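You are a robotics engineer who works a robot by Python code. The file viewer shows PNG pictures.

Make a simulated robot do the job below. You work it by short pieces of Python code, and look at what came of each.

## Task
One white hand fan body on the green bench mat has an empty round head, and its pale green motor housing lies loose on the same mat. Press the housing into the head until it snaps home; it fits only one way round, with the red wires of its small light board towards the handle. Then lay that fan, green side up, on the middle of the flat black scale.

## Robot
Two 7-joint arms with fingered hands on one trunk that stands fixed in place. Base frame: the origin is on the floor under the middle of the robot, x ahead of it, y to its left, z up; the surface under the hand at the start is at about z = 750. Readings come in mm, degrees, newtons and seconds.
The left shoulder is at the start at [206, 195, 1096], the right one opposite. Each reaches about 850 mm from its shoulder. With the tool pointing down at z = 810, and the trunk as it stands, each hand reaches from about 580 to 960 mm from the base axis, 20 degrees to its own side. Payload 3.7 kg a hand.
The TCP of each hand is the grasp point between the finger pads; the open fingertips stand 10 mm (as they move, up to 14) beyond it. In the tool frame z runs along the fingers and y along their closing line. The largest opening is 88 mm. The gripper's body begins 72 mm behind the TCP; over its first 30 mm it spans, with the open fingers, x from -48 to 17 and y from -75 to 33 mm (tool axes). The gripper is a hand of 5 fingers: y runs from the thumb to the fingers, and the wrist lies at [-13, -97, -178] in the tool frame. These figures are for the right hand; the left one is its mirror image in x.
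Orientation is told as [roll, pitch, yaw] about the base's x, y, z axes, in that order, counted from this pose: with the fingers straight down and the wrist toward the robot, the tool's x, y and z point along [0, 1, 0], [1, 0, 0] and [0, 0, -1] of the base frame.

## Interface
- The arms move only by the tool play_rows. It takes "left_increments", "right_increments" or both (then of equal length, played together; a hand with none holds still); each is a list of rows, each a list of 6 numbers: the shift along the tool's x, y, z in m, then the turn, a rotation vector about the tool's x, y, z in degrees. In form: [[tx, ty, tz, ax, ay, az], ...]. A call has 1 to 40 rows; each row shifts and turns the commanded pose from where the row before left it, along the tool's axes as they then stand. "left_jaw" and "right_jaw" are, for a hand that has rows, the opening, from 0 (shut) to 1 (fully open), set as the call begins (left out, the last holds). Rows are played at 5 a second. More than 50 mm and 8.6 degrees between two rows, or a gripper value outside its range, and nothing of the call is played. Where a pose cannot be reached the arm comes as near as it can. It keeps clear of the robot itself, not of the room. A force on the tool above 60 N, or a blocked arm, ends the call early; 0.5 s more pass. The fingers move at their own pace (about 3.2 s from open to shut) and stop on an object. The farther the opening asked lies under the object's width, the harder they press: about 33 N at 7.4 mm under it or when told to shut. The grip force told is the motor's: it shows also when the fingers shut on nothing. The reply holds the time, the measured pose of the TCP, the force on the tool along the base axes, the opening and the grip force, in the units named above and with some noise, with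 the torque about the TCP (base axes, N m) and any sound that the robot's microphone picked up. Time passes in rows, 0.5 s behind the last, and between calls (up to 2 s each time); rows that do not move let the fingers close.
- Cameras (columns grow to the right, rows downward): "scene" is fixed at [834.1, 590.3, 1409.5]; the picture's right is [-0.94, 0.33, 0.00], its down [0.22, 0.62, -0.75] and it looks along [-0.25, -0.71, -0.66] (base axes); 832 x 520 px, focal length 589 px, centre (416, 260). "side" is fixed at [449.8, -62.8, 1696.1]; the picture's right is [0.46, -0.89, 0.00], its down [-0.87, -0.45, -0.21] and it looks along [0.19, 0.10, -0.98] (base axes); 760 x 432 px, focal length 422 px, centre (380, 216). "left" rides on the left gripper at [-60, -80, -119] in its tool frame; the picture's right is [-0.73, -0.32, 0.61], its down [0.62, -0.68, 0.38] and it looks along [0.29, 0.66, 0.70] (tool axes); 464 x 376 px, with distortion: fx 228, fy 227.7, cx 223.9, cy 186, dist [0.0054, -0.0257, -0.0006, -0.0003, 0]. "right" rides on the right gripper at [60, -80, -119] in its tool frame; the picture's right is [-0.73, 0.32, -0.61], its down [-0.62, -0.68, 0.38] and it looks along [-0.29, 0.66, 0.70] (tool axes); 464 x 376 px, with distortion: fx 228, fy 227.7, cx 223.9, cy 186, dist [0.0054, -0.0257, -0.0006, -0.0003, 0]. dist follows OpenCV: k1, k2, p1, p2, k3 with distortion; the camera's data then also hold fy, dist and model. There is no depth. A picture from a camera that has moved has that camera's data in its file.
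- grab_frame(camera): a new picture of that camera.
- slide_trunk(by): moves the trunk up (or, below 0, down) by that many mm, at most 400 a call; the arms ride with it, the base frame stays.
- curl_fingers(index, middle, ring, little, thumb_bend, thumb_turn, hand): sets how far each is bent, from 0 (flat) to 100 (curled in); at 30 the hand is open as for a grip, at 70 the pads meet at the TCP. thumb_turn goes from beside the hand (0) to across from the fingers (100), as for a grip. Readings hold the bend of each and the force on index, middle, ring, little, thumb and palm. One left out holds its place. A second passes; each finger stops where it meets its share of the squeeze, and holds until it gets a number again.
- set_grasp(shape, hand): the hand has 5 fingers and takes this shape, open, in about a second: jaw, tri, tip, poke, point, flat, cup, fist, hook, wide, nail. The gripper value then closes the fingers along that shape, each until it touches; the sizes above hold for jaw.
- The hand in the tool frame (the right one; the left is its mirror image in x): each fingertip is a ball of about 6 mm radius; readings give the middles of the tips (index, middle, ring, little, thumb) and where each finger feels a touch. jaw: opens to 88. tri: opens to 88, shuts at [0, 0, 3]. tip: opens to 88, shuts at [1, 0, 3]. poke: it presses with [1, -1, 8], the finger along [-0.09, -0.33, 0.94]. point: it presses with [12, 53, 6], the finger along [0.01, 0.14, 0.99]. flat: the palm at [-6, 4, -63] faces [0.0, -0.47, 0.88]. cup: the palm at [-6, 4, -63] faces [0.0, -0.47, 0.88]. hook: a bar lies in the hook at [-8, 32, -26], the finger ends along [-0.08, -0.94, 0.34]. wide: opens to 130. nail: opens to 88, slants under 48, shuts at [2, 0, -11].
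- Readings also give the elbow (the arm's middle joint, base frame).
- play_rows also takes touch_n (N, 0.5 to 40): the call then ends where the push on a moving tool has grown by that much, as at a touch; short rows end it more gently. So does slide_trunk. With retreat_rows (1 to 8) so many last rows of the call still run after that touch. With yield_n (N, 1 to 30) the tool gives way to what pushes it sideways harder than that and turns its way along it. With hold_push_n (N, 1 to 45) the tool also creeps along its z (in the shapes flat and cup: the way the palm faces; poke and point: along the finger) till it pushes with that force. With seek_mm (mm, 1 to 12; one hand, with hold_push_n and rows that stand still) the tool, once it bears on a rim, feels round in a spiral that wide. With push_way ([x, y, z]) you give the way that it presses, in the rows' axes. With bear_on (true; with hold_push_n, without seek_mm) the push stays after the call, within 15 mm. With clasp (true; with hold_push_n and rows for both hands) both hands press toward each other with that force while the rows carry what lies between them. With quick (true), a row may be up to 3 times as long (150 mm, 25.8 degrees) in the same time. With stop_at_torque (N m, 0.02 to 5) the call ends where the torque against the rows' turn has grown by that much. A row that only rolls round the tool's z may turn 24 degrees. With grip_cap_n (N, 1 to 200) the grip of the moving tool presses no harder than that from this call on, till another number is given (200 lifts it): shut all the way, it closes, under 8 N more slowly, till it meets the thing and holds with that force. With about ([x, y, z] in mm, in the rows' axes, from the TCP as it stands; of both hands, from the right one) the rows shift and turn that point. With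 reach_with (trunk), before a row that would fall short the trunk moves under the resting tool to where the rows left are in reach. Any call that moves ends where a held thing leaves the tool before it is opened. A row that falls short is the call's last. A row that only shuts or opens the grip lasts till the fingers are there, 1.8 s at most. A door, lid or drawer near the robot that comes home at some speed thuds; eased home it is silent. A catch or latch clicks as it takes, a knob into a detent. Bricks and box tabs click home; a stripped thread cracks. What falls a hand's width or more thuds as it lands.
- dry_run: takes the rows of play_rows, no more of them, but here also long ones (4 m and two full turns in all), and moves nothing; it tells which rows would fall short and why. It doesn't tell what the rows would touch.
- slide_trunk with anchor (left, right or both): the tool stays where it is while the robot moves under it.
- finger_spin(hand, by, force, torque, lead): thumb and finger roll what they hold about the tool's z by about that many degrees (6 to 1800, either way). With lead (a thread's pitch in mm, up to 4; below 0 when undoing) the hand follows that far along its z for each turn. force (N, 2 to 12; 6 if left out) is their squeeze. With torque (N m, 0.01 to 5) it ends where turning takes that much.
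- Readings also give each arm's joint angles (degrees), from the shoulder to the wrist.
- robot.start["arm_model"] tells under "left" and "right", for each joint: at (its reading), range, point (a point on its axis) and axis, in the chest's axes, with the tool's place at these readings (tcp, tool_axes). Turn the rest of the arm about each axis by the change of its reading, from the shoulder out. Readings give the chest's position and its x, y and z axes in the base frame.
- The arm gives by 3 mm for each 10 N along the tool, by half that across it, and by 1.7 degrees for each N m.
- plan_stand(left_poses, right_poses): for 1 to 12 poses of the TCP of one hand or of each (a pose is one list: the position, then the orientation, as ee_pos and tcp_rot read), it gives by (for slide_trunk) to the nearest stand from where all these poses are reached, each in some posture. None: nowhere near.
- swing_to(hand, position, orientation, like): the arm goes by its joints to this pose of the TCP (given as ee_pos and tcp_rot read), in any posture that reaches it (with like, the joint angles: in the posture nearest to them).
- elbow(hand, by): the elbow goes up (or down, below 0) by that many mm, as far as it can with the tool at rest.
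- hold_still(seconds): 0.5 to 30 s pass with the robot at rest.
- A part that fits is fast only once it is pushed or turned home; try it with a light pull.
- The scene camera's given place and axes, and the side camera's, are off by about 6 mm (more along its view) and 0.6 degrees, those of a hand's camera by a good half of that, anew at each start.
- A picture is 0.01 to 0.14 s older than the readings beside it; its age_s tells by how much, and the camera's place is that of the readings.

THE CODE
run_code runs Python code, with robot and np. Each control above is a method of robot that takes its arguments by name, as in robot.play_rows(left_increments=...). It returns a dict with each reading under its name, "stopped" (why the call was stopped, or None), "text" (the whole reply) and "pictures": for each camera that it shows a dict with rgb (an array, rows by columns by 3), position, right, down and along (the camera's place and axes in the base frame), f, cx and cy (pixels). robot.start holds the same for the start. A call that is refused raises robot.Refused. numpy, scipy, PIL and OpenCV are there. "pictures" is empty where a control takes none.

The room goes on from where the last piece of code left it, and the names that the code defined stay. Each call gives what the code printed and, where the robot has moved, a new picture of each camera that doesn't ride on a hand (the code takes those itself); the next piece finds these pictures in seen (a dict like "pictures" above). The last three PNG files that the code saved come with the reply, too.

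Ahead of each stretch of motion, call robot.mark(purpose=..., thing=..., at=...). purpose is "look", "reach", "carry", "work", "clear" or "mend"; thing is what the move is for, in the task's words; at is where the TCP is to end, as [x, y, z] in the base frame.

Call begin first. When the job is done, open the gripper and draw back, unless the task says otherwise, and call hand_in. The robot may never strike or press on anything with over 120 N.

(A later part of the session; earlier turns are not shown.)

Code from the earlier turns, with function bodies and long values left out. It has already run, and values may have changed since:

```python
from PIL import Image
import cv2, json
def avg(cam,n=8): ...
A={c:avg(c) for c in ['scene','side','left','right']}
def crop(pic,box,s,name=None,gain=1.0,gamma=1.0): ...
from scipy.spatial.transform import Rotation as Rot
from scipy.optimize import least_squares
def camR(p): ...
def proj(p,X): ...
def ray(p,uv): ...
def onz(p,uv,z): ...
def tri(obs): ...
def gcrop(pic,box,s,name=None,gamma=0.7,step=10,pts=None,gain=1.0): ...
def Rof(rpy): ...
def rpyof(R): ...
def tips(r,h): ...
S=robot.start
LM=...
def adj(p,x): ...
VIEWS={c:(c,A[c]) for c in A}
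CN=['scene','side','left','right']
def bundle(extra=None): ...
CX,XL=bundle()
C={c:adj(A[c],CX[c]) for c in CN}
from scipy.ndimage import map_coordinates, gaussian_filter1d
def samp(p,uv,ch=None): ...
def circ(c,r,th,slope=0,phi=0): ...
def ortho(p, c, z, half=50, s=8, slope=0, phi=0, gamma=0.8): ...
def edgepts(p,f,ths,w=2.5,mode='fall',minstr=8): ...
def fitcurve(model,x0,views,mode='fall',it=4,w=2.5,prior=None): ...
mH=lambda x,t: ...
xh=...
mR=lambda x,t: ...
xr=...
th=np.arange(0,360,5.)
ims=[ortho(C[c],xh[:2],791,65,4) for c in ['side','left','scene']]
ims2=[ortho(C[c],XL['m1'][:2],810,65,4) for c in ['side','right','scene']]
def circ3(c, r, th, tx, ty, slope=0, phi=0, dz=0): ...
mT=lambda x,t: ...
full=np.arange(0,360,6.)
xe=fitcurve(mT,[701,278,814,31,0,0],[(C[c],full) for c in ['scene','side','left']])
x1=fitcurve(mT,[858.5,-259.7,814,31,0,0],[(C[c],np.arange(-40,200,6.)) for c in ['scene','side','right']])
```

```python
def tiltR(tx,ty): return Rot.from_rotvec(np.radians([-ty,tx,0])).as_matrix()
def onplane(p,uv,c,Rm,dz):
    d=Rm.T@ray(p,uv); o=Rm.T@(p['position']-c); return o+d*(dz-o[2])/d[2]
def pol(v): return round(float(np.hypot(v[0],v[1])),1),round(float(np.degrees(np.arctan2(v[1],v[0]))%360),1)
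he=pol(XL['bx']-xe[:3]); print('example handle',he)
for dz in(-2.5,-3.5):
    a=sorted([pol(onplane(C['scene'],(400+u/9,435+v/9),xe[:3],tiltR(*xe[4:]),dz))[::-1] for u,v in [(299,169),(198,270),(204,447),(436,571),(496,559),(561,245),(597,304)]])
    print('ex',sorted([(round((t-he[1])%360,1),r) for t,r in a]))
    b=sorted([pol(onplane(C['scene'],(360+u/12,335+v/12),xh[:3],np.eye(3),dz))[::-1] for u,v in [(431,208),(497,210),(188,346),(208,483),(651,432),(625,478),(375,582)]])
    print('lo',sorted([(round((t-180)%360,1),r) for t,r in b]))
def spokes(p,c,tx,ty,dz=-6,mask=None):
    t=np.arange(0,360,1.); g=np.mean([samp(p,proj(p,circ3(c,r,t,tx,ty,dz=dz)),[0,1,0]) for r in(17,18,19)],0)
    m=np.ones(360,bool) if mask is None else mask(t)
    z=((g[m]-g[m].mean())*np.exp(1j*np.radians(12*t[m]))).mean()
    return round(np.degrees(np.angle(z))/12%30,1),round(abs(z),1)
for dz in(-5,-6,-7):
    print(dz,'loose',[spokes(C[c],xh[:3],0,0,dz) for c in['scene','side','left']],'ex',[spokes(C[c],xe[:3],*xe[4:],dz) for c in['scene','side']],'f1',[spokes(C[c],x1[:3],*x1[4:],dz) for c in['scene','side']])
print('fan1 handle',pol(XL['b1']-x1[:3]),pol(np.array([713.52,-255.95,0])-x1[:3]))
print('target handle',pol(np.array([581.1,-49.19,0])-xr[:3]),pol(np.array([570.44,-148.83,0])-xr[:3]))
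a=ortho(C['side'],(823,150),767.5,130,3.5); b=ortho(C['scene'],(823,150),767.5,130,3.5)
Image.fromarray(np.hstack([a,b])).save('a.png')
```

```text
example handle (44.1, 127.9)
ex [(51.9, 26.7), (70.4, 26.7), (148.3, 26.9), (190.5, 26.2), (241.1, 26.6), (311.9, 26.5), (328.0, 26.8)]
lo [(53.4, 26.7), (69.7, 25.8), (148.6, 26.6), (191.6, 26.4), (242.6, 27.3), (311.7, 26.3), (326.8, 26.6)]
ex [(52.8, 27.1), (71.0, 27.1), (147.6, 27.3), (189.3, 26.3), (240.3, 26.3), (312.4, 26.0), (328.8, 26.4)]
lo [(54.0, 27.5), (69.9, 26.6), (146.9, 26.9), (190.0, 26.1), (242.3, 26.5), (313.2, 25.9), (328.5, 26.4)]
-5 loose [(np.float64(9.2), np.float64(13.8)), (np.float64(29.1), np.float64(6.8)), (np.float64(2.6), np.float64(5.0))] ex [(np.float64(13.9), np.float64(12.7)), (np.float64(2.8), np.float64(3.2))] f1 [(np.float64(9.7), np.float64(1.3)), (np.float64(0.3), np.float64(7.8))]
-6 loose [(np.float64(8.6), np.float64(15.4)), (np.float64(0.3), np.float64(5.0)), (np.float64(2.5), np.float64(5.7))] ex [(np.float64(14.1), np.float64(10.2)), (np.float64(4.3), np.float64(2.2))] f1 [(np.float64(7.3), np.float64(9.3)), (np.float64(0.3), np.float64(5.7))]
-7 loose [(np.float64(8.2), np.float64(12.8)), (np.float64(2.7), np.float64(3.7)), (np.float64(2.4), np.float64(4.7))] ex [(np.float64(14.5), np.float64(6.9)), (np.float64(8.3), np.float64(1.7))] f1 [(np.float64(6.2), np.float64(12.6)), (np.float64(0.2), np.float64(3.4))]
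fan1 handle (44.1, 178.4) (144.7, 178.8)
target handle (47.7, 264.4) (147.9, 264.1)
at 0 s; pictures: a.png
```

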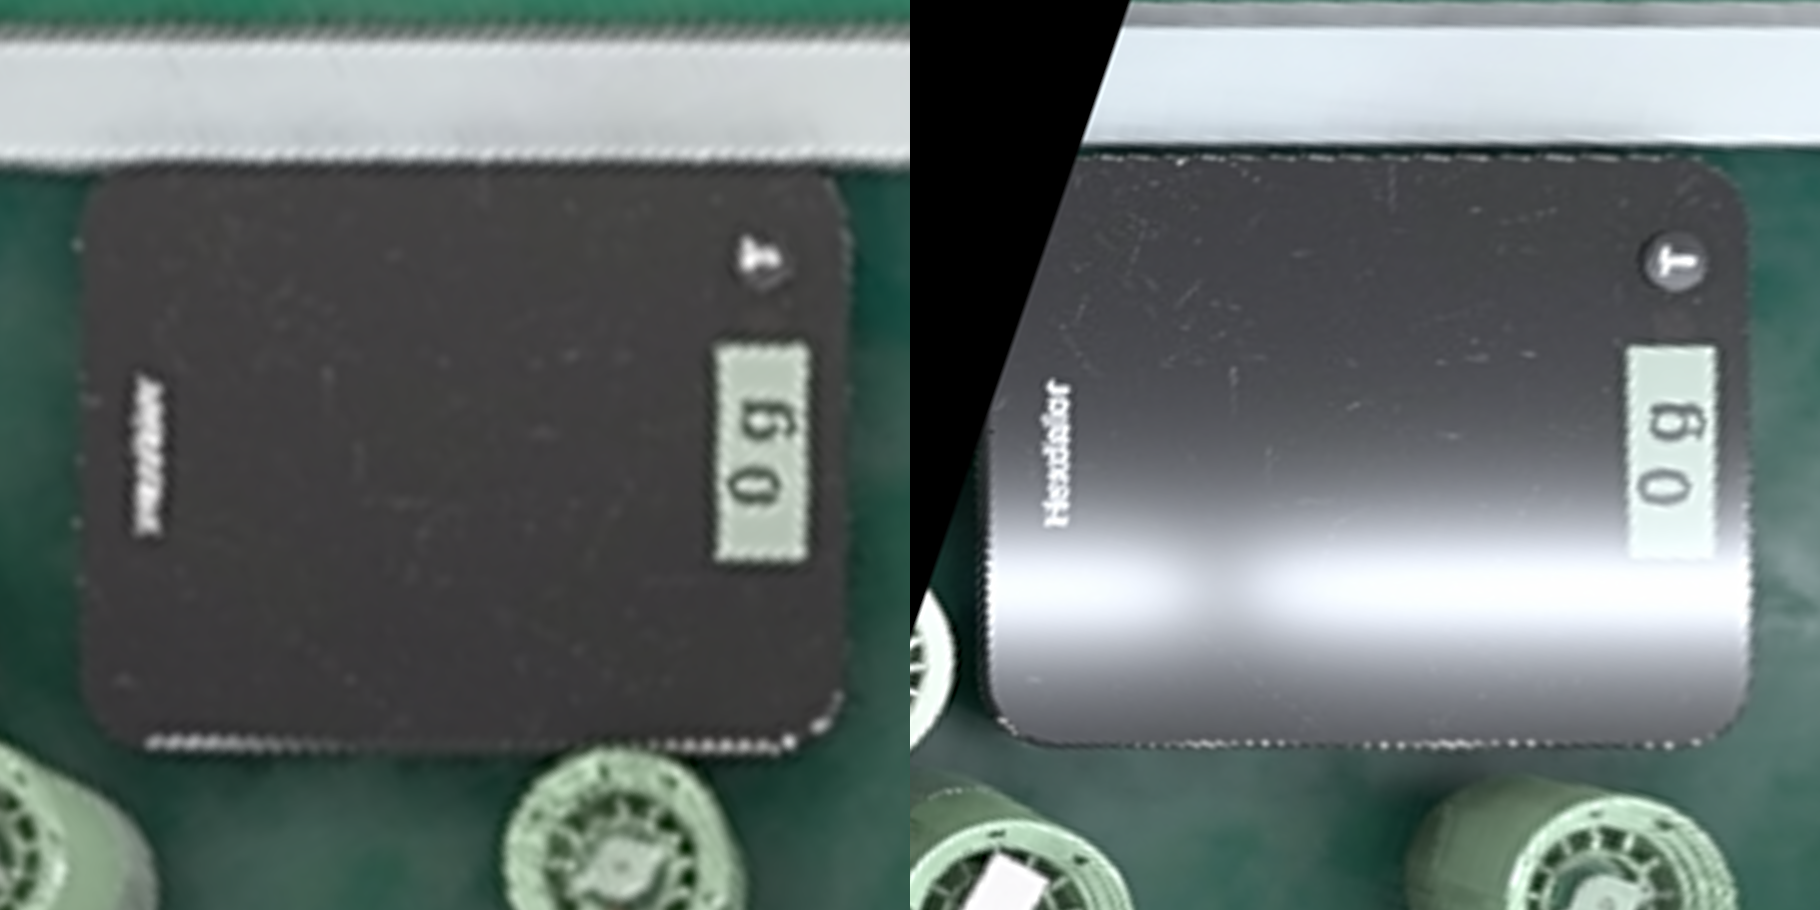

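```python
from scipy.spatial.transform import Slerp
def rows_from(p0,Ra,poses):
    rows=[]; p=np.array(p0,float); R=Ra
    for q,Q in poses:
        rows.append([*(R.T@(np.array(q)-p)/1000),*np.degrees(Rot.from_matrix(R.T@Q).as_rotvec())]); p=np.array(q,float); R=Q
    return [[float(v) for v in r] for r in rows]
def pose(r,h='left'): return np.array(r[h+'_ee_pos'],float),Rof(r[h+'_tcp_rot'])
def bez(P,t):
    P=[np.array(p,float) for p in P]
    while len(P)>1: P=[(1-t)*a+t*b for a,b in zip(P,P[1:])]
    return P[0]
def path(ctrl,Ra,Rb,n,r0=0,r1=1):
    sl=Slerp([0,1],Rot.from_matrix([Ra,Rb])); out=[]
    for i in range(1,n+1):
        u=i/n; s=u*u*(3-2*u)
        v=np.clip((u-r0)/(r1-r0),0,1); v=v*v*(3-2*v)
        out.append((bez(ctrl,s),sl(v).as_matrix()))
    return out
def show(r,h='left'):
    print('t',r['time'],'stopped',r['stopped'])
    for k in ['ee_pos','tcp_rot','contact_force','moment','opening','grip_force','finger forces','fingertips','joint angles','elbow']: print(' ',k,r.get(h+'_'+k))
    for l in r['text'].split('\n'):
        if not l.startswith(('right_','chest','time','trunk')) and not any(l.startswith(h+'_'+k+':') for k in ['ee_pos','tcp_rot','contact_force','moment','opening','grip_force','finger forces','fingertips','joint angles','elbow','shape']): print('  >',l)
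p0,Ra=pose(S)
way=[([694.4,98.5,840],Rof([0,0,-90])),([694.4,98.5,788],Rof([0,0,-90])),([694.4,98.5,850],Rof([0,0,-90])),([586,-8,850],Rof([7,0,-6])),([586,-3,803],Rof([0,0,-6])),([586,-3,860],Rof([0,0,-6])),([850,185,860],Rof([0,0,-35])),([850,185,822],Rof([7,0,-35]))]
d=robot.dry_run(left_increments=rows_from(p0,Ra,way)); print(d['text'] if isinstance(d,dict) else d)
```

```text
every row is in reach
left fingertips at the last pose, as now bent (base frame): [[888.0, 154.0, 820.0], [897.0, 165.0, 821.0], [904.0, 176.0, 826.0], [909.0, 187.0, 843.0], [809.0, 215.0, 822.0]]
at 0 s; pictures: scene, side
```

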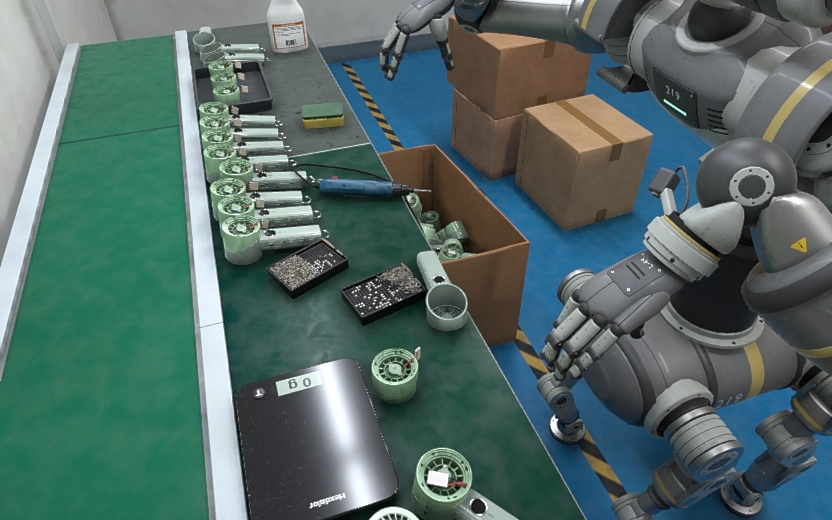

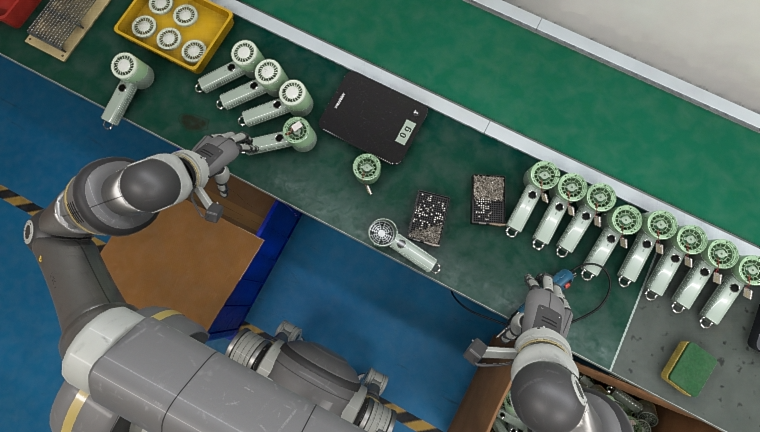

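```python
robot.mark(purpose="reach",thing="pale green motor housing",at=[694.4,98.5,788])
Rg=Rof([0,0,-90])
ps=path([p0,[640,160,950],[694.4,98.5,900],[694.4,98.5,828]],Ra,Rg,20,0,0.9)
rows=rows_from(p0,Ra,ps)
print(np.abs(np.array(rows)).max(0))
r=robot.play_rows(left_increments=rows,left_jaw=1.0); show(r)
CMD=ps[-1]
L1=avg('left',4); L1c=adj(L1,CX['left'])
gcrop(L1c,(0,0,464,376),2,'a.png',step=50,pts=[proj(L1c,mH(xh,th)),proj(L1c,mR(xr,th)),proj(L1c,tips(r,'left'))])
```

```text
[0.01 0.02 0.01 0.01 0.02 7.46]
t 4.5 stopped None
  ee_pos [695.7, 98.6, 828.0]
  tcp_rot [0.0, 0.3, -89.9]
  contact_force [-0.7, 0.6, 0.4]
  moment [-0.01, 0.03, 0.01]
  opening 87.9
  grip_force 0.0
  finger forces [0.1, 0.0, 0.0, 0.1, 0.1, 0.0]
  fingertips [[-5.5, 48.6, 1.8], [8.9, 49.2, 3.3], [23.2, 49.7, -0.3], [36.1, 47.7, -15.9], [-0.5, -49.9, 0.7]]
  joint angles [81.4, 29.0, -39.5, 85.9, 80.4, -88.0, -51.4]
  elbow [446.5, 339.0, 920.6]
  > left_bend: [30.0, 30.0, 30.0, 30.0, 30.0, 97.0]
  > left joints allow a turn about the tool's z of: [130.0, -120.0]
at 4 s; pictures: scene, side, a.png
```

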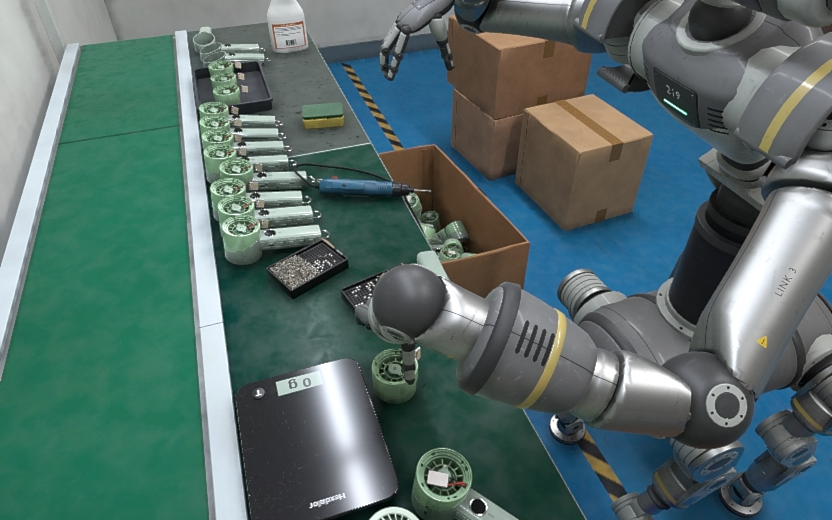

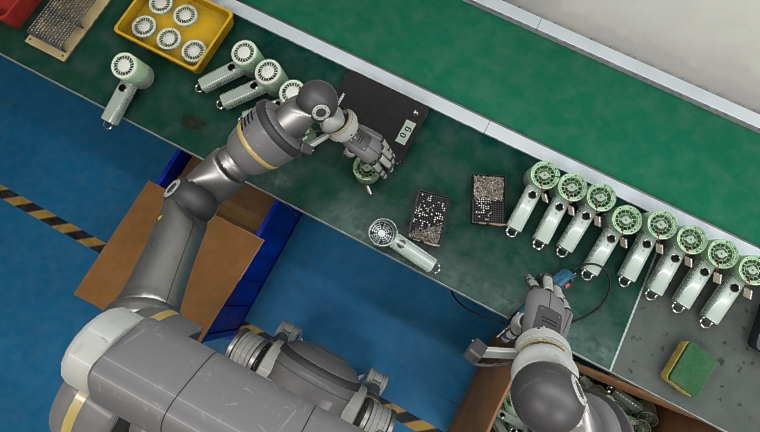

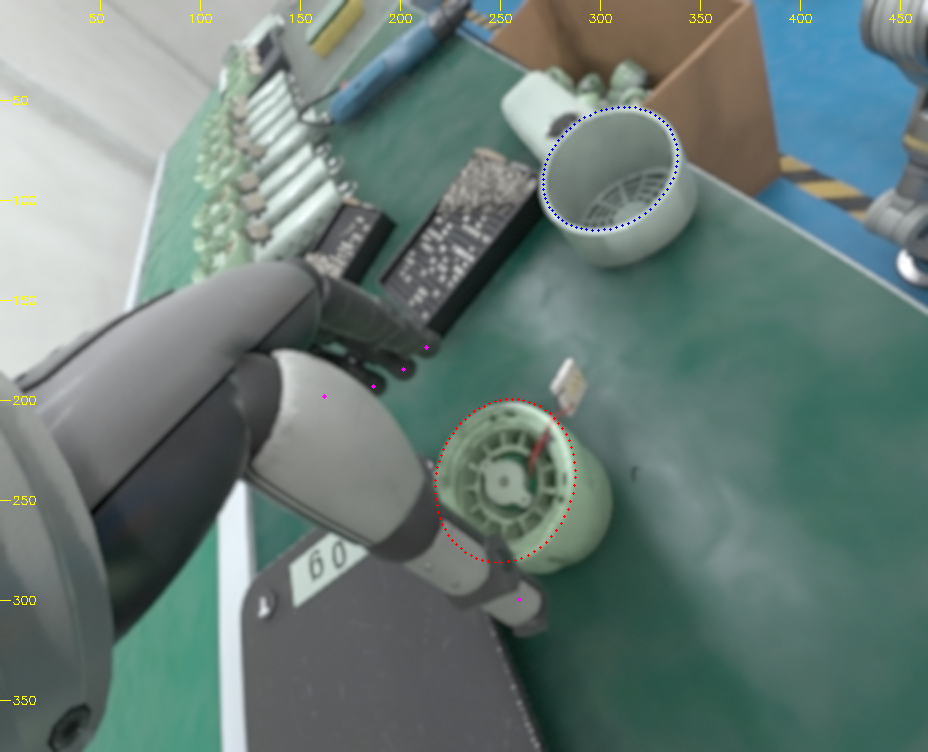

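```python
gcrop(L1c,(205,170,335,300),8,'a.png',gamma=1,pts=[proj(L1c,mH(xh,th)),proj(L1c,[XL['mot'],XL['spot']])])
gcrop(L1c,(240,25,360,145),8,'b.png',gamma=1,pts=[proj(L1c,mR(xr,th)),proj(L1c,[XL['btn']])])
gcrop(L1c,(110,130,230,320),6,'c.png',gamma=1,pts=[proj(L1c,[XL[k] for k in['d1','d2','d3','d4','scr']])])
print(L1['position'],L1['along'])
```

```text
[635.2 178.7 947.5] [ 0.29 -0.65 -0.7 ]
at 4 s; pictures: a.png, b.png, c.png
```

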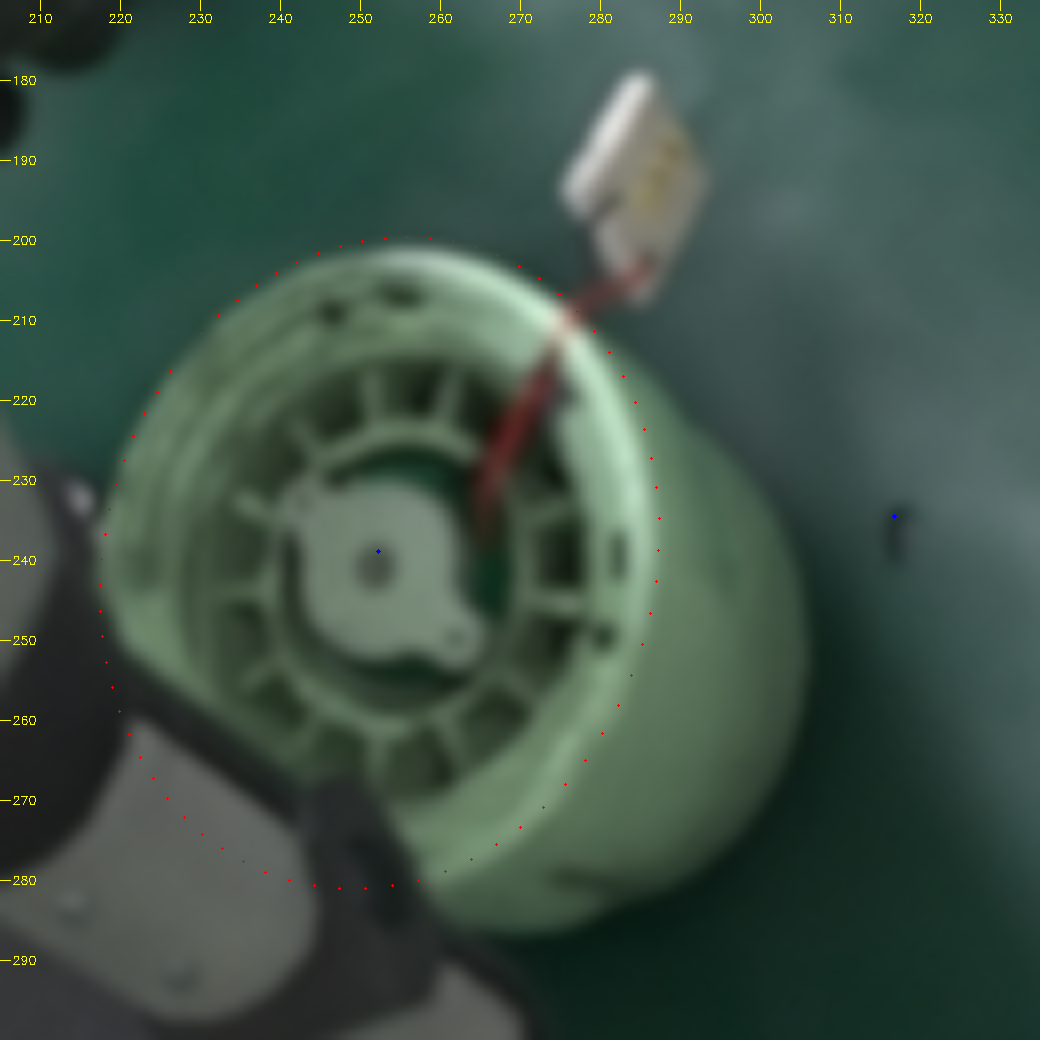

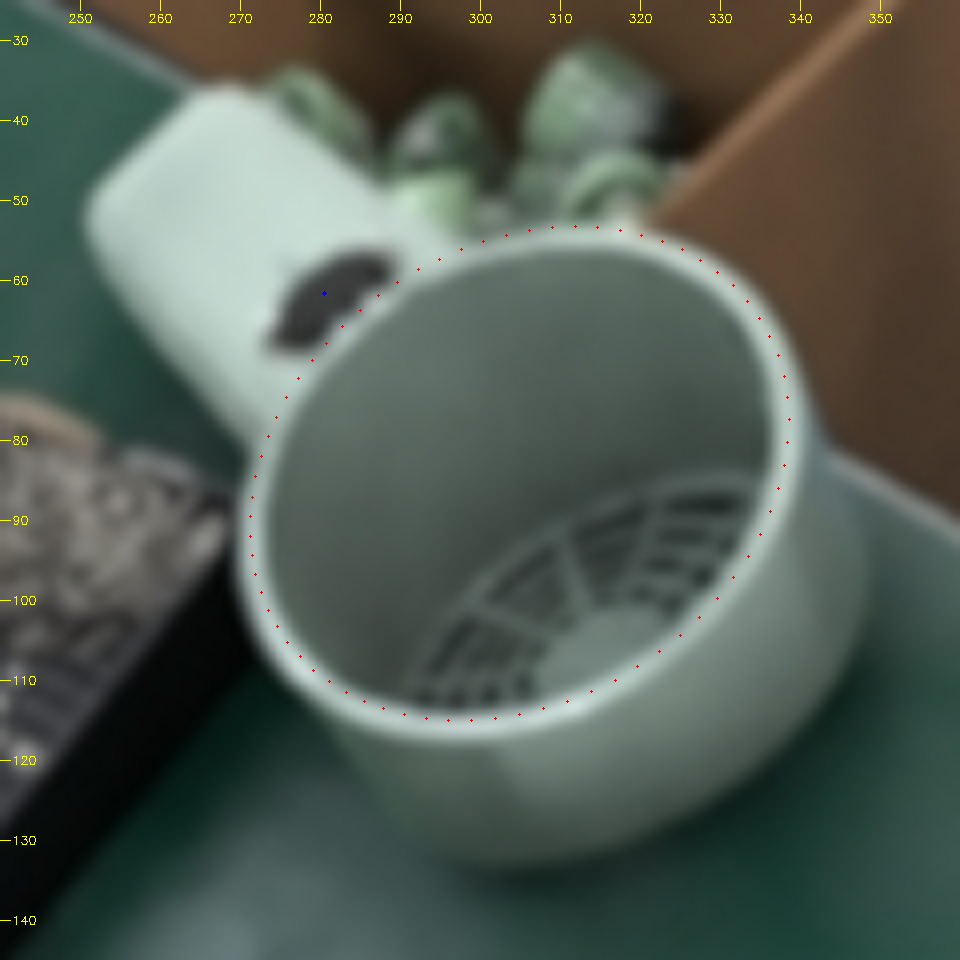

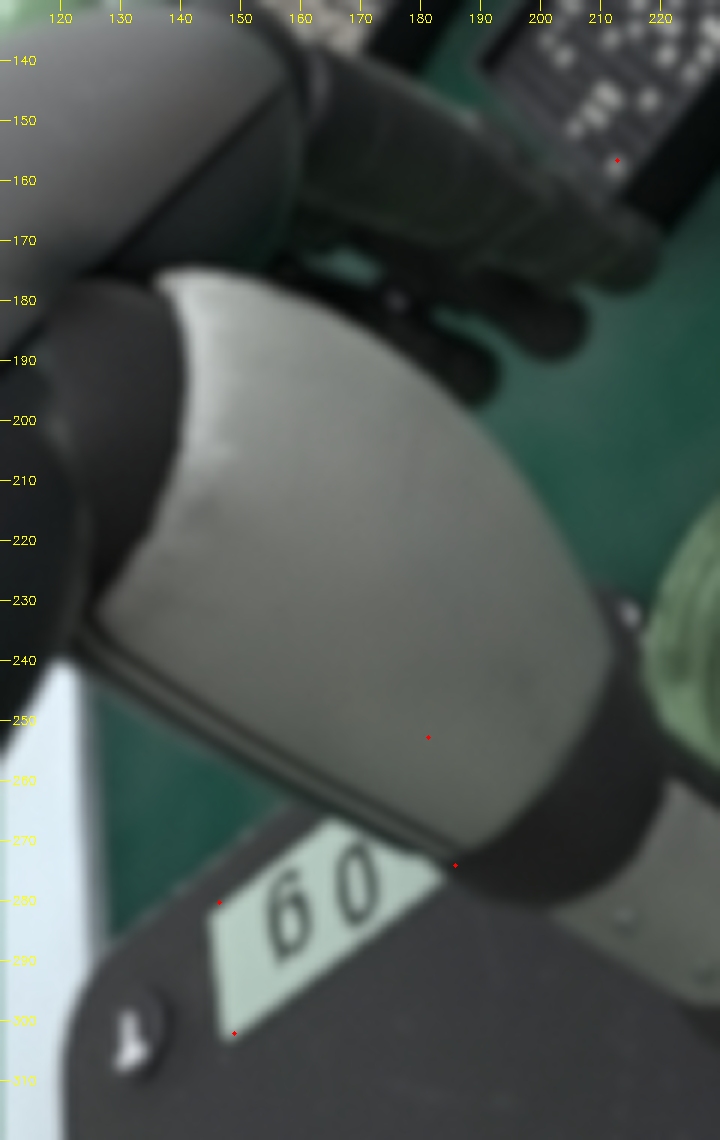

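```python
VIEWS['L1']=('left',L1)
LM['mot']['L1']=(205+375/8,170+567/8); LM['spot']['L1']=(205+895/8,170+534/8)
LM['d1']['L1']=(110+207/6,130+914/6); LM['d4']['L1']=(110+224/6,130+1045/6); LM['scr']['L1']=(110+616/6,130+165/6)
CX,XL=bundle()
C={c:adj(A[c],CX[c]) for c in CN}; L1c=adj(L1,CX['left'])
xh=fitcurve(mH,xh,[(C[c],full) for c in CN]+[(L1c,np.arange(90,340,6.))])
xr=fitcurve(mR,xr,[(C['scene'],full),(C['side'],np.arange(-60,230,6)),(L1c,np.r_[np.arange(-30,230,6.)])],mode='ridge',w=2,it=4)
print(sorted([pol(onplane(L1c,(205+u/8,170+v/8),xh[:3],np.eye(3),-3))[::-1] for u,v in [(333,312),(399,295),(619,555),(603,636),(143,570)]]))
```

```text
d3 scene [0.5  0.41]
btn scene [-0.52 -0.04]
btn right [-0.54  0.18]
s2 side [-0.18 -0.67]
spg scene [ 0.54 -0.03]
spg right [-0.34 -0.63]
anch scene [ 0.32 -0.6 ]
anch scene [ 0.05 -0.63]
anch scene [1.7  0.07]
anch scene [ 2.26 -0.31]
anch side [ 0.8  -0.26]
anch side [ 0.2  -1.03]
anch left [ 0.59 -0.28]
anch left [ 1.06 -0.01]
anch right [-0.28  2.9 ]
anch right [-0.95  0.63]
cost 32.72182471365876 110
scene [ 1.95 -3.56  1.88  0.66 -0.75  0.05]
side [-0.56  0.77 -3.66 -0.49  0.14 -0.02]
left [ 0.45  2.06  2.95 -0.12 -0.03  0.04]
right [-0.9  -0.35 -1.75  0.41  0.16  0.12]
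d1 [855.77  50.48 768.81] [0.96 0.84 1.26]
d2 [794.01  50.13 767.91] [0.82 0.78 1.24]
d3 [794.3   75.52 768.24] [0.83 0.76 1.25]
d4 [855.95  76.01 768.46] [0.96 0.82 1.26]
mot [700.19  98.95 790.22] [0.59 0.6  1.18]
btn [582.55 -49.1  788.41] [0.58 0.73 1.15]
b1 [ 815.49 -257.68  788.16] [1.14 1.21 1.28]
b2 [ 817.45 -321.75  788.63] [1.23 1.37 1.31]
b3 [ 826.09 -381.92  788.35] [1.33 1.56 1.34]
b4 [ 804.09 -449.73  788.3 ] [1.4  1.77 1.36]
bx [670.73 310.32 788.52] [0.69 0.69 1.21]
by [739.68 356.6  788.4 ] [1.14 1.04 1.38]
m1 [ 860.19 -259.59  809.39] [1.21 1.26 1.38]
m2 [ 861.82 -323.16  809.33] [1.31 1.42 1.44]
s1 [ 949.46 -102.48  754.35] [1.29 1.18 1.5 ]
s2 [ 914.99 -102.7   754.23] [1.2  1.12 1.47]
logo [824.36 238.48 768.26] [0.94 0.8  1.32]
spg [ 628.26 -702.51  781.58] [1.87 4.19 3.23]
spot [662.49 109.86 751.08] [0.51 0.56 1.29]
scr [709.8  -38.97 764.62] [0.63 0.79 1.2 ]
brd [706.2  278.67 814.76] [0.7  0.66 1.22]
fit [700.18  98.97 795.48  31.13] rms 0.23 [59, 60, 60, 16, 40]
fit [587.16  -1.48 786.19  29.91   0.29 -92.07] rms 0.24 [60, 49, 44]
[(132.5, 25.9), (148.2, 26.4), (233.1, 27.2), (250.0, 26.7), (328.5, 27.0)]
at 4 s; pictures: none, as the robot has not moved
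```

```python
def go(ctrl,Rb,n,jaw=None,r0=0,r1=1,pad=0,**kw):
    global CMD
    ps=path([CMD[0]]+list(ctrl),CMD[1],Rb,n,r0,r1)
    rows=rows_from(*CMD,ps)+[[0.]*6]*pad
    if jaw is not None: kw['left_jaw']=jaw
    r=robot.play_rows(left_increments=rows,**kw); CMD=ps[-1]; show(r); return r
CMD=(np.array([695.5,98.6,828.0]),Rg)
r=go([[695.5,98.8,788.5]],Rg,6,jaw=0.9)
if not r['stopped']:
    r=robot.play_rows(left_increments=[[0.]*6]*6,left_jaw=0.5); show(r); rg=r
L2=avg('left',4); L2c=adj(L2,CX['left'])
gcrop(L2c,(150,100,350,330),4,'a.png',step=20,gamma=0.9,pts=[proj(L2c,mH(xh,th)),proj(L2c,tips(r,'left'))])
```

```text
t 6.2 stopped None
  ee_pos [694.7, 98.8, 789.3]
  tcp_rot [0.0, 0.3, -90.0]
  contact_force [1.5, 0.9, -0.3]
  moment [-0.03, 0.0, -0.01]
  opening 80.7
  grip_force 0.2
  finger forces [0.1, 0.0, 0.0, 0.1, 0.1, 0.0]
  fingertips [[-4.4, 46.0, 3.5], [9.7, 45.2, 4.5], [24.4, 46.2, -0.2], [36.0, 44.9, -13.1], [-0.5, -45.6, 2.0]]
  joint angles [78.3, 28.4, -40.3, 83.6, 78.7, -84.8, -54.9]
  elbow [437.7, 338.2, 903.5]
  > left_bend: [33.0, 34.0, 34.0, 35.0, 33.0, 98.0]
  > left joints allow a turn about the tool's z of: [130.0, -170.0]
t 8.7 stopped None
  ee_pos [694.7, 99.0, 789.2]
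  tcp_rot [0.0, 0.5, -89.9]
  contact_force [0.2, -0.4, 0.3]
  moment [-0.02, 0.02, -0.01]
  opening 47.8
  grip_force 29.3
  finger forces [13.3, 11.7, 4.1, 0.0, 29.6, 0.0]
  fingertips [[-5.7, 32.2, 3.1], [9.7, 33.8, 3.2], [23.4, 30.5, 0.5], [35.6, 29.1, -9.7], [-0.4, -32.1, 1.8]]
  joint angles [78.3, 28.4, -40.3, 83.6, 78.7, -84.8, -54.9]
  elbow [437.7, 338.2, 903.5]
  > left_mean force: [0.03, -0.06, 0.05]
  > left_bend: [46.0, 45.0, 49.0, 51.0, 53.0, 100.0]
  > left_touch: [[-4.2, 28.6, 3.6], [9.7, 31.1, 3.3], [21.2, 27.4, 0.5], -, [-0.1, -29.2, 2.3]]
  > left joints allow a turn about the tool's z of: [130.0, -170.0]
at 9 s; pictures: scene, side, a.png
```

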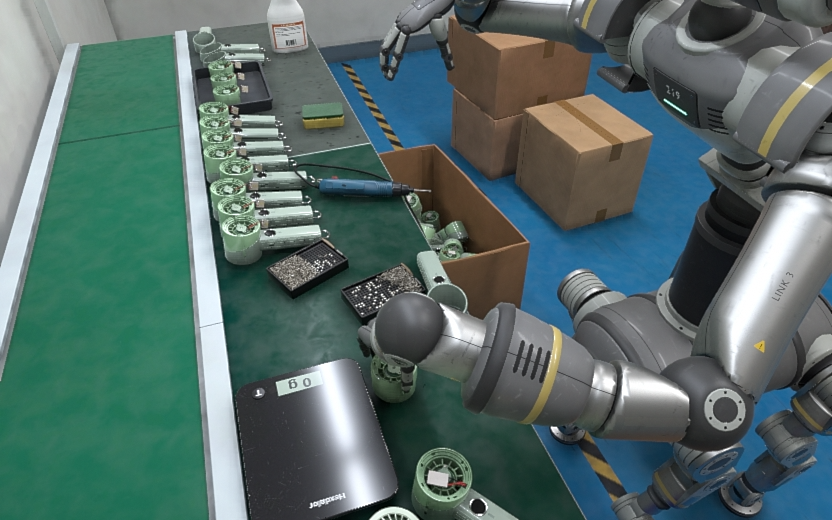

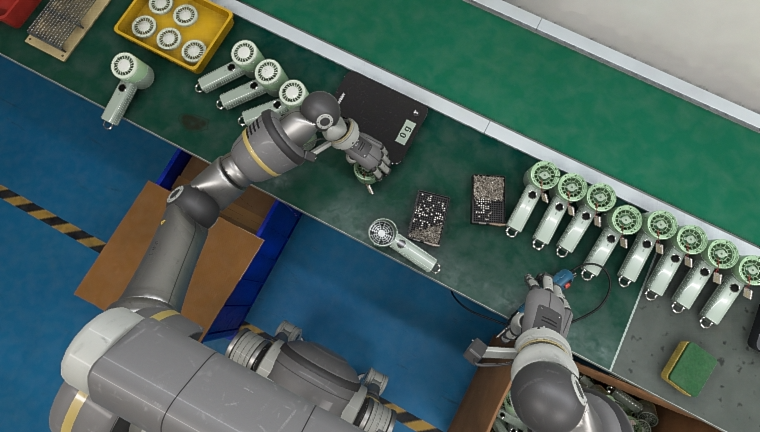

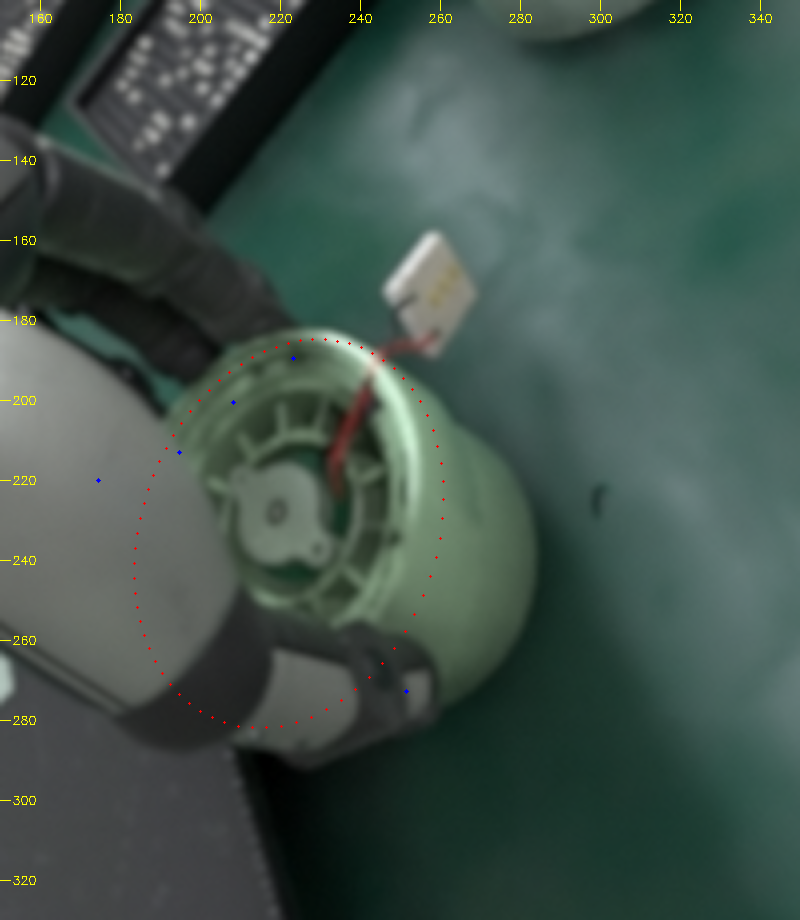

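```python
B={c:adj(avg(c,4),CX[c]) for c in CN}
gcrop(B['left'],(180,150,300,290),7,'a.png',gamma=0.8)
a=gcrop(B['scene'],(360,345,430,415),7,pts=[proj(B['scene'],mH(xh,th)),proj(B['scene'],circ([*xh[:2],751],28,th))])
b=gcrop(B['side'],(335,135,405,205),7,pts=[proj(B['side'],mH(xh,th))])
c=gcrop(B['right'],(0,25,70,95),7,pts=[proj(B['right'],mH(xh,th))])
a2=gcrop(C['scene'],(360,345,430,415),7,pts=[proj(B['scene'],mH(xh,th)),proj(B['scene'],circ([*xh[:2],751],28,th))])
b2=gcrop(C['side'],(335,135,405,205),7,pts=[proj(B['side'],mH(xh,th))])
c2=gcrop(C['right'],(0,25,70,95),7,pts=[proj(C['right'],mH(xh,th))])
Image.fromarray(np.vstack([np.hstack([a,b,c]),np.hstack([a2,b2,c2])])).save('b.png')
```

```text
at 9 s; pictures: a.png, b.png
```

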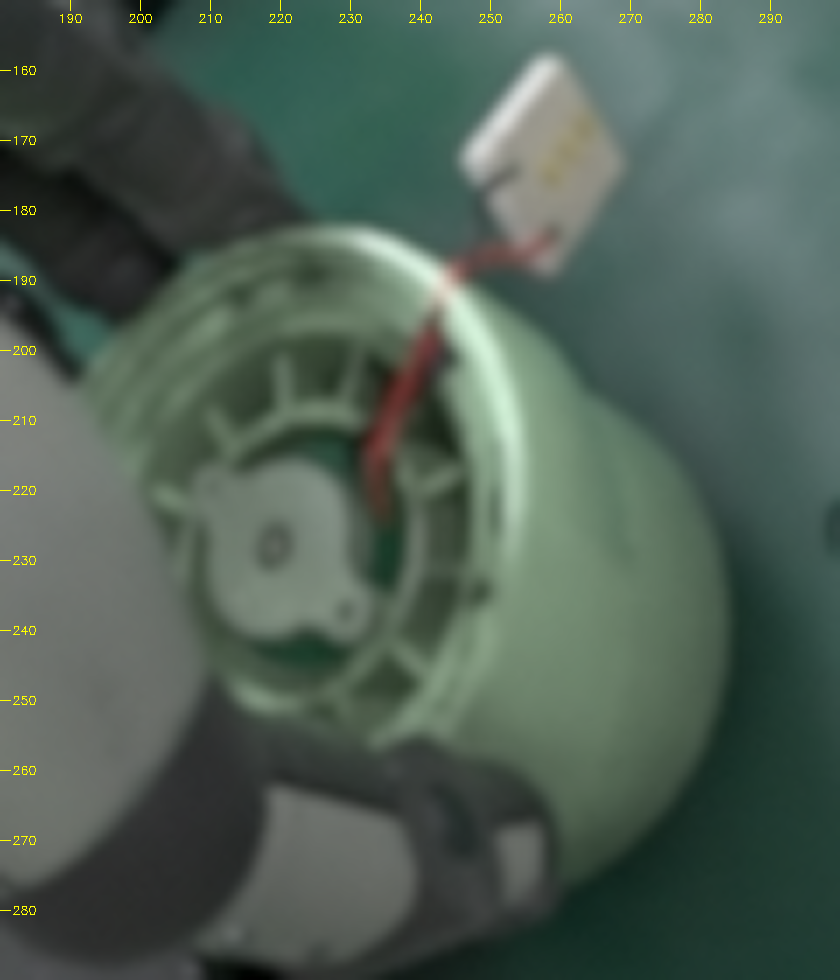

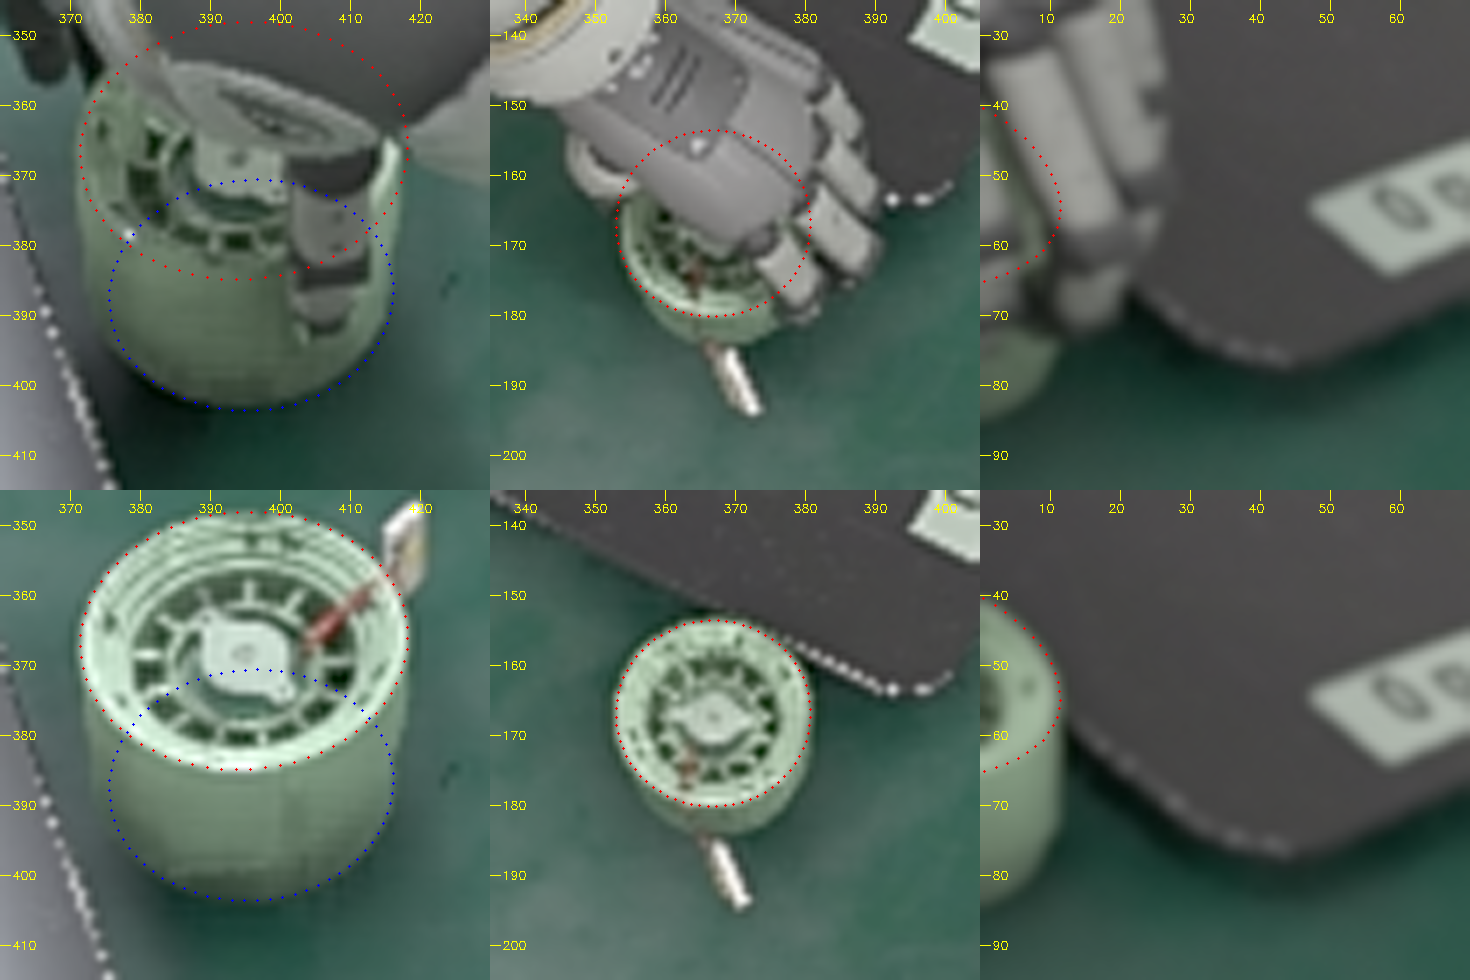

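```python
sc=lambda u,v:(C['scene'],(360+u/12,335+v/12)); l1=lambda u,v:(L1c,(205+u/8,170+v/8)); sd=lambda u,v:(C['side'],(345+u/16,145+v/16)); l0=lambda u,v:(C['left'],(315+u/10,65+v/10))
HP={'mot':[sc(420,402),l1(375,567),sd(352,359),l0(345,337)],
'e1':[sc(486,463),l1(456,640)],'e2':[sc(351,341),l1(302,494)],
'k1':[sc(431,208),l1(333,312),l0(538,224),sd(476,487)],'k2':[sc(497,210),l1(399,295),l0(552,266),sd(430,518)],
'k3':[sc(651,432),l1(619,555),sd(183,440)],'k4':[sc(625,478),l1(603,636),sd(166,398)],
'k5':[sc(188,346),l1(143,570),sd(408,185),l0(315,193)],
'bf':[sc(715,148),l1(641,82),sd(418,783),l0(840,366)],'bn':[sc(668,190),l1(576,190),sd(362,652),l0(678,352)]}
YH=0.3  # housing frame: origin top centre, handle side along -x
Rh0=Rot.from_euler('z',YH,degrees=True).as_matrix()
HM={}
for k,o in HP.items():
    X,e=tri(o); HM[k]=Rh0.T@(X-xh[:3]); print(k,HM[k],np.abs(e).max())
l2=lambda u,v:(180+u/7,150+v/7)
def hpose(x): return x[:3],Rot.from_euler('xyz',x[3:6],degrees=True).as_matrix()
def hcirc(x,t,r=31.1,dz=0,slope=0):
    c,Rm=hpose(x); return c+circ([0,0,dz],r,np.asarray(t,float),slope,180)@Rm.T
def fith(x0,pts,edges):
    x=np.array(x0,float)
    for it in range(4):
        E=[(p,edgepts(p,lambda t:hcirc(x,t,r_,dz),np.array(ths,float),2,'fall',3),r_,dz) for p,ths,r_,dz in edges] if it or not pts else []
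        E=[e for e in E if len(e[1])]
        def res(y):
            c,Rm=hpose(y)
            o=[proj(p,c+Rm@HM[k])[0]-uv for p,k,uv in pts]
            o+=[0.7*((proj(p,hcirc(y,[a[0] for a in e],r_,dz))-np.array([a[1] for a in e]))*np.array([a[2] for a in e])).sum(1) for p,e,r_,dz in E]
            return np.concatenate(o)
        s=least_squares(res,x,loss='soft_l1',f_scale=0.4); x=s.x
    print('housing',x,'rms',s.fun.std().round(2),'sd',np.sqrt(np.diag(np.linalg.inv(s.jac.T@s.jac)))*0.4,[len(e[1]) for e in E]); print(s.fun[:2*len(pts)])
    return x
P2={'mot':l2(274,546),'e1':l2(346,611),'e2':l2(213,483),'k1':l2(240,295),'k2':l2(311,274),'k3':l2(496,505),'k4':l2(481,594),'bf':l2(549,64),'bn':l2(474,160)}
pts=[(B['left'],k,uv) for k,uv in P2.items()]+[(B['scene'],'mot',(360+238/7,345+159/7)),(B['side'],'bf',(335+(754-490)/7,135+409/7))]
xg=fith([*xh[:3],0,0,0.3],pts,[(B['left'],np.arange(140,300,8),31.1,0),(B['side'],np.arange(130,220,10),31.1,0)])
p=B['left']
gcrop(p,(180,150,300,290),7,'a.png',gamma=0.8,pts=[proj(p,hcirc(xg,th)),proj(p,hcirc(xg,th,28.5,-44.5)),proj(p,hcirc(xg,th,31.1,-28,0.44))])
p=L1c; x0=np.array([*xh[:3],0,0,0.3])
gcrop(p,(205,170,335,300),7,'b.png',gamma=0.8,pts=[proj(p,hcirc(x0,th)),proj(p,hcirc(x0,th,28.5,-44.5)),proj(p,hcirc(x0,th,31.1,-28,0.44))])
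print(B['left']['position'],L2c['position'],proj(B['left'],[XL['spot'],XL['scr']]),(150+599/4,100+500/4),(150+163/4,100+171/4))
```

```text
mot [ 0.08 -0.04 -5.25] 0.1
e1 [-4.27 10.96 -4.91] 0.0
e2 [  4.32 -12.18  -6.83] 0.1
k1 [ -9.14 -24.51  -2.58] 0.4
k2 [-16.21 -20.97  -2.33] 0.5
k3 [-22.23  14.75  -2.18] 0.7
k4 [-17.54  19.77  -2.35] 0.4
k5 [19.81 -5.52  7.28] 5.0
bf [-47.01 -34.77 -18.52] 0.3
bn [-36.68 -21.03  -6.89] 0.1
housing [701.05  96.06 797.24   1.34   0.47   2.73] rms 0.46 sd [0.26 0.44 0.61 0.52 0.45 0.35] [20, 9]
[-0.3   0.12 -0.2   0.08 -0.03  0.11 -0.11  0.83 -1.82  0.51 -0.18  0.95
 -0.18 -0.04  0.23 -0.25 -0.01 -0.22 -0.37 -1.49  0.55  0.31]
[637.21 176.24 906.28] [637.21 176.24 906.28] [[301.01 227.07]
 [191.38 143.12]] (299.75, 225.0) (190.75, 142.75)
at 9 s; pictures: a.png, b.png
```

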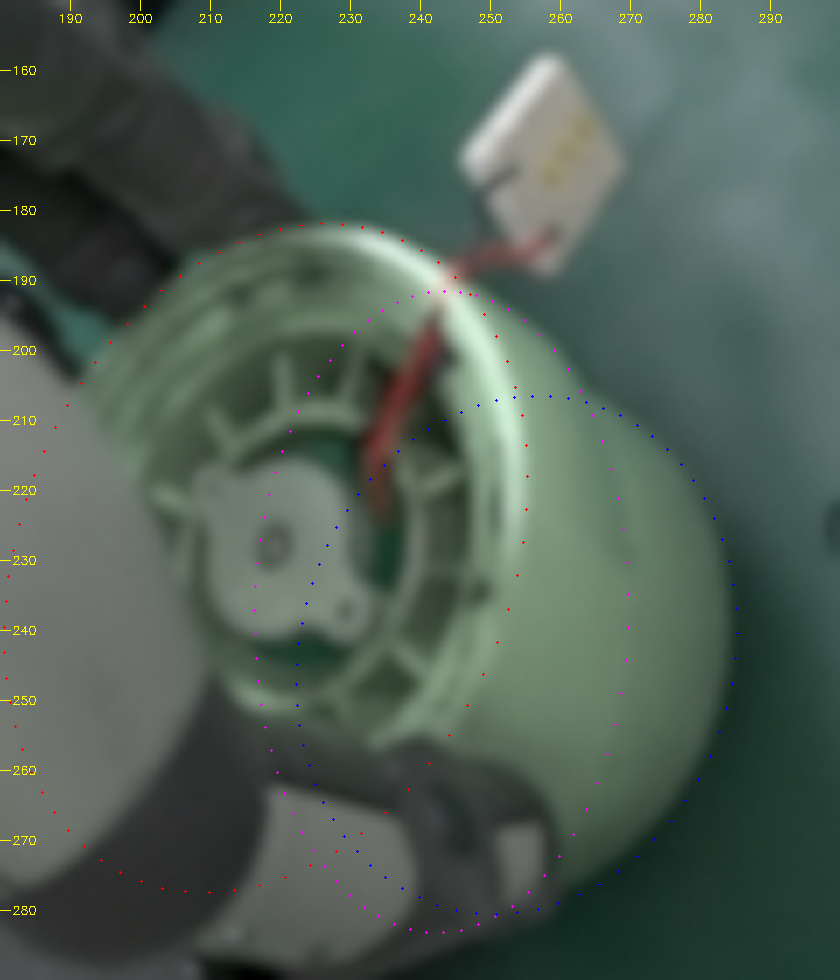

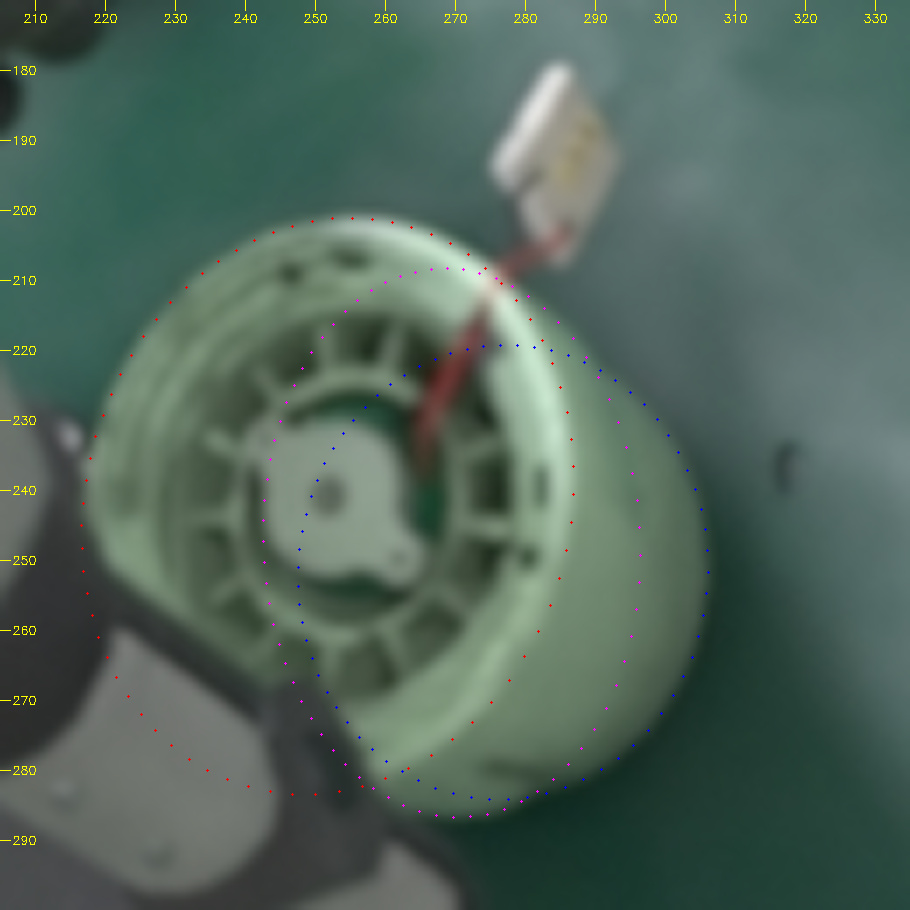

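```python
pg,Rt=pose(rg)
c,Rm=hpose(np.array([700.8,96.6,796.7,1.0,0.4,2.5]))
HT=(Rt.T@(c-pg),Rt.T@Rm); print(HT[0])
def tool_for(c,Rm):
    R=Rm@HT[1].T; return c-R@HT[0],R
Rhead=Rot.from_euler('xyz',[0,-7.3,84.2],degrees=True).as_matrix(); ax=Rhead[:,2]
pp,Rp=tool_for(xr[:3]+66*ax,Rhead); print(pp,rpyof(Rp))
robot.mark(purpose="carry",thing="pale green motor housing",at=[float(v) for v in pp])
r=go([CMD[0]+[0,0,70],pp+[20,15,35],pp],Rp,20,r0=0.1,r1=1.0,pad=2)
B={c:adj(avg(c,4),CX[c]) for c in CN}
def hous_x(r):
    p,R=pose(r); return np.r_[p+R@HT[0],Rot.from_matrix(R@HT[1]).as_euler('xyz',degrees=True)]
def ov(p,x): return [proj(p,hcirc(x,th)),proj(p,hcirc(x,th,28.3,-44.5)),proj(p,hcirc(x,th,31.1,-28,0.44)),proj(p,mR(xr,th))]
xc=hous_x(r)
gcrop(B['left'],(180,140,330,300),6,'a.png',gamma=0.8,pts=ov(B['left'],xc))
gcrop(B['scene'],(400,230,500,345),8,'b.png',gamma=0.8,pts=ov(B['scene'],xc))
```

```text
[ 6.1   2.35 -7.52]
[583.3  -14.47 843.37] [ 7.74 -0.17 -8.24]
t 13.6 stopped None
  ee_pos [582.2, -14.5, 844.1]
  tcp_rot [7.8, -0.2, -8.2]
  contact_force [-0.2, -0.3, -0.1]
  moment [0.01, 0.01, -0.01]
  opening 43.3
  grip_force 14.1
  finger forces [14.0, 10.8, 5.0, 0.0, 28.0, 0.0]
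  fingertips [[-5.0, 31.6, 3.9], [9.7, 33.8, 3.2], [22.8, 30.3, -0.4], [36.2, 28.2, -9.7], [0.1, -32.7, 3.1]]
  joint angles [72.2, 12.6, -57.1, 123.8, 8.7, -115.1, 50.0]
  elbow [432.2, 241.5, 853.2]
  > left_mean force: [-0.02, 0.13, -0.21]
  > left_bend: [47.0, 45.0, 49.0, 52.0, 55.0, 100.0]
  > left_touch: [[-4.0, 28.8, 3.1], [8.6, 29.5, 3.1], [21.5, 27.1, -0.8], -, [0.0, -28.8, 2.6]]
  > left joints allow a turn about the tool's z of: [250.0, 0.0]
at 14 s; pictures: scene, side, a.png, b.png
```

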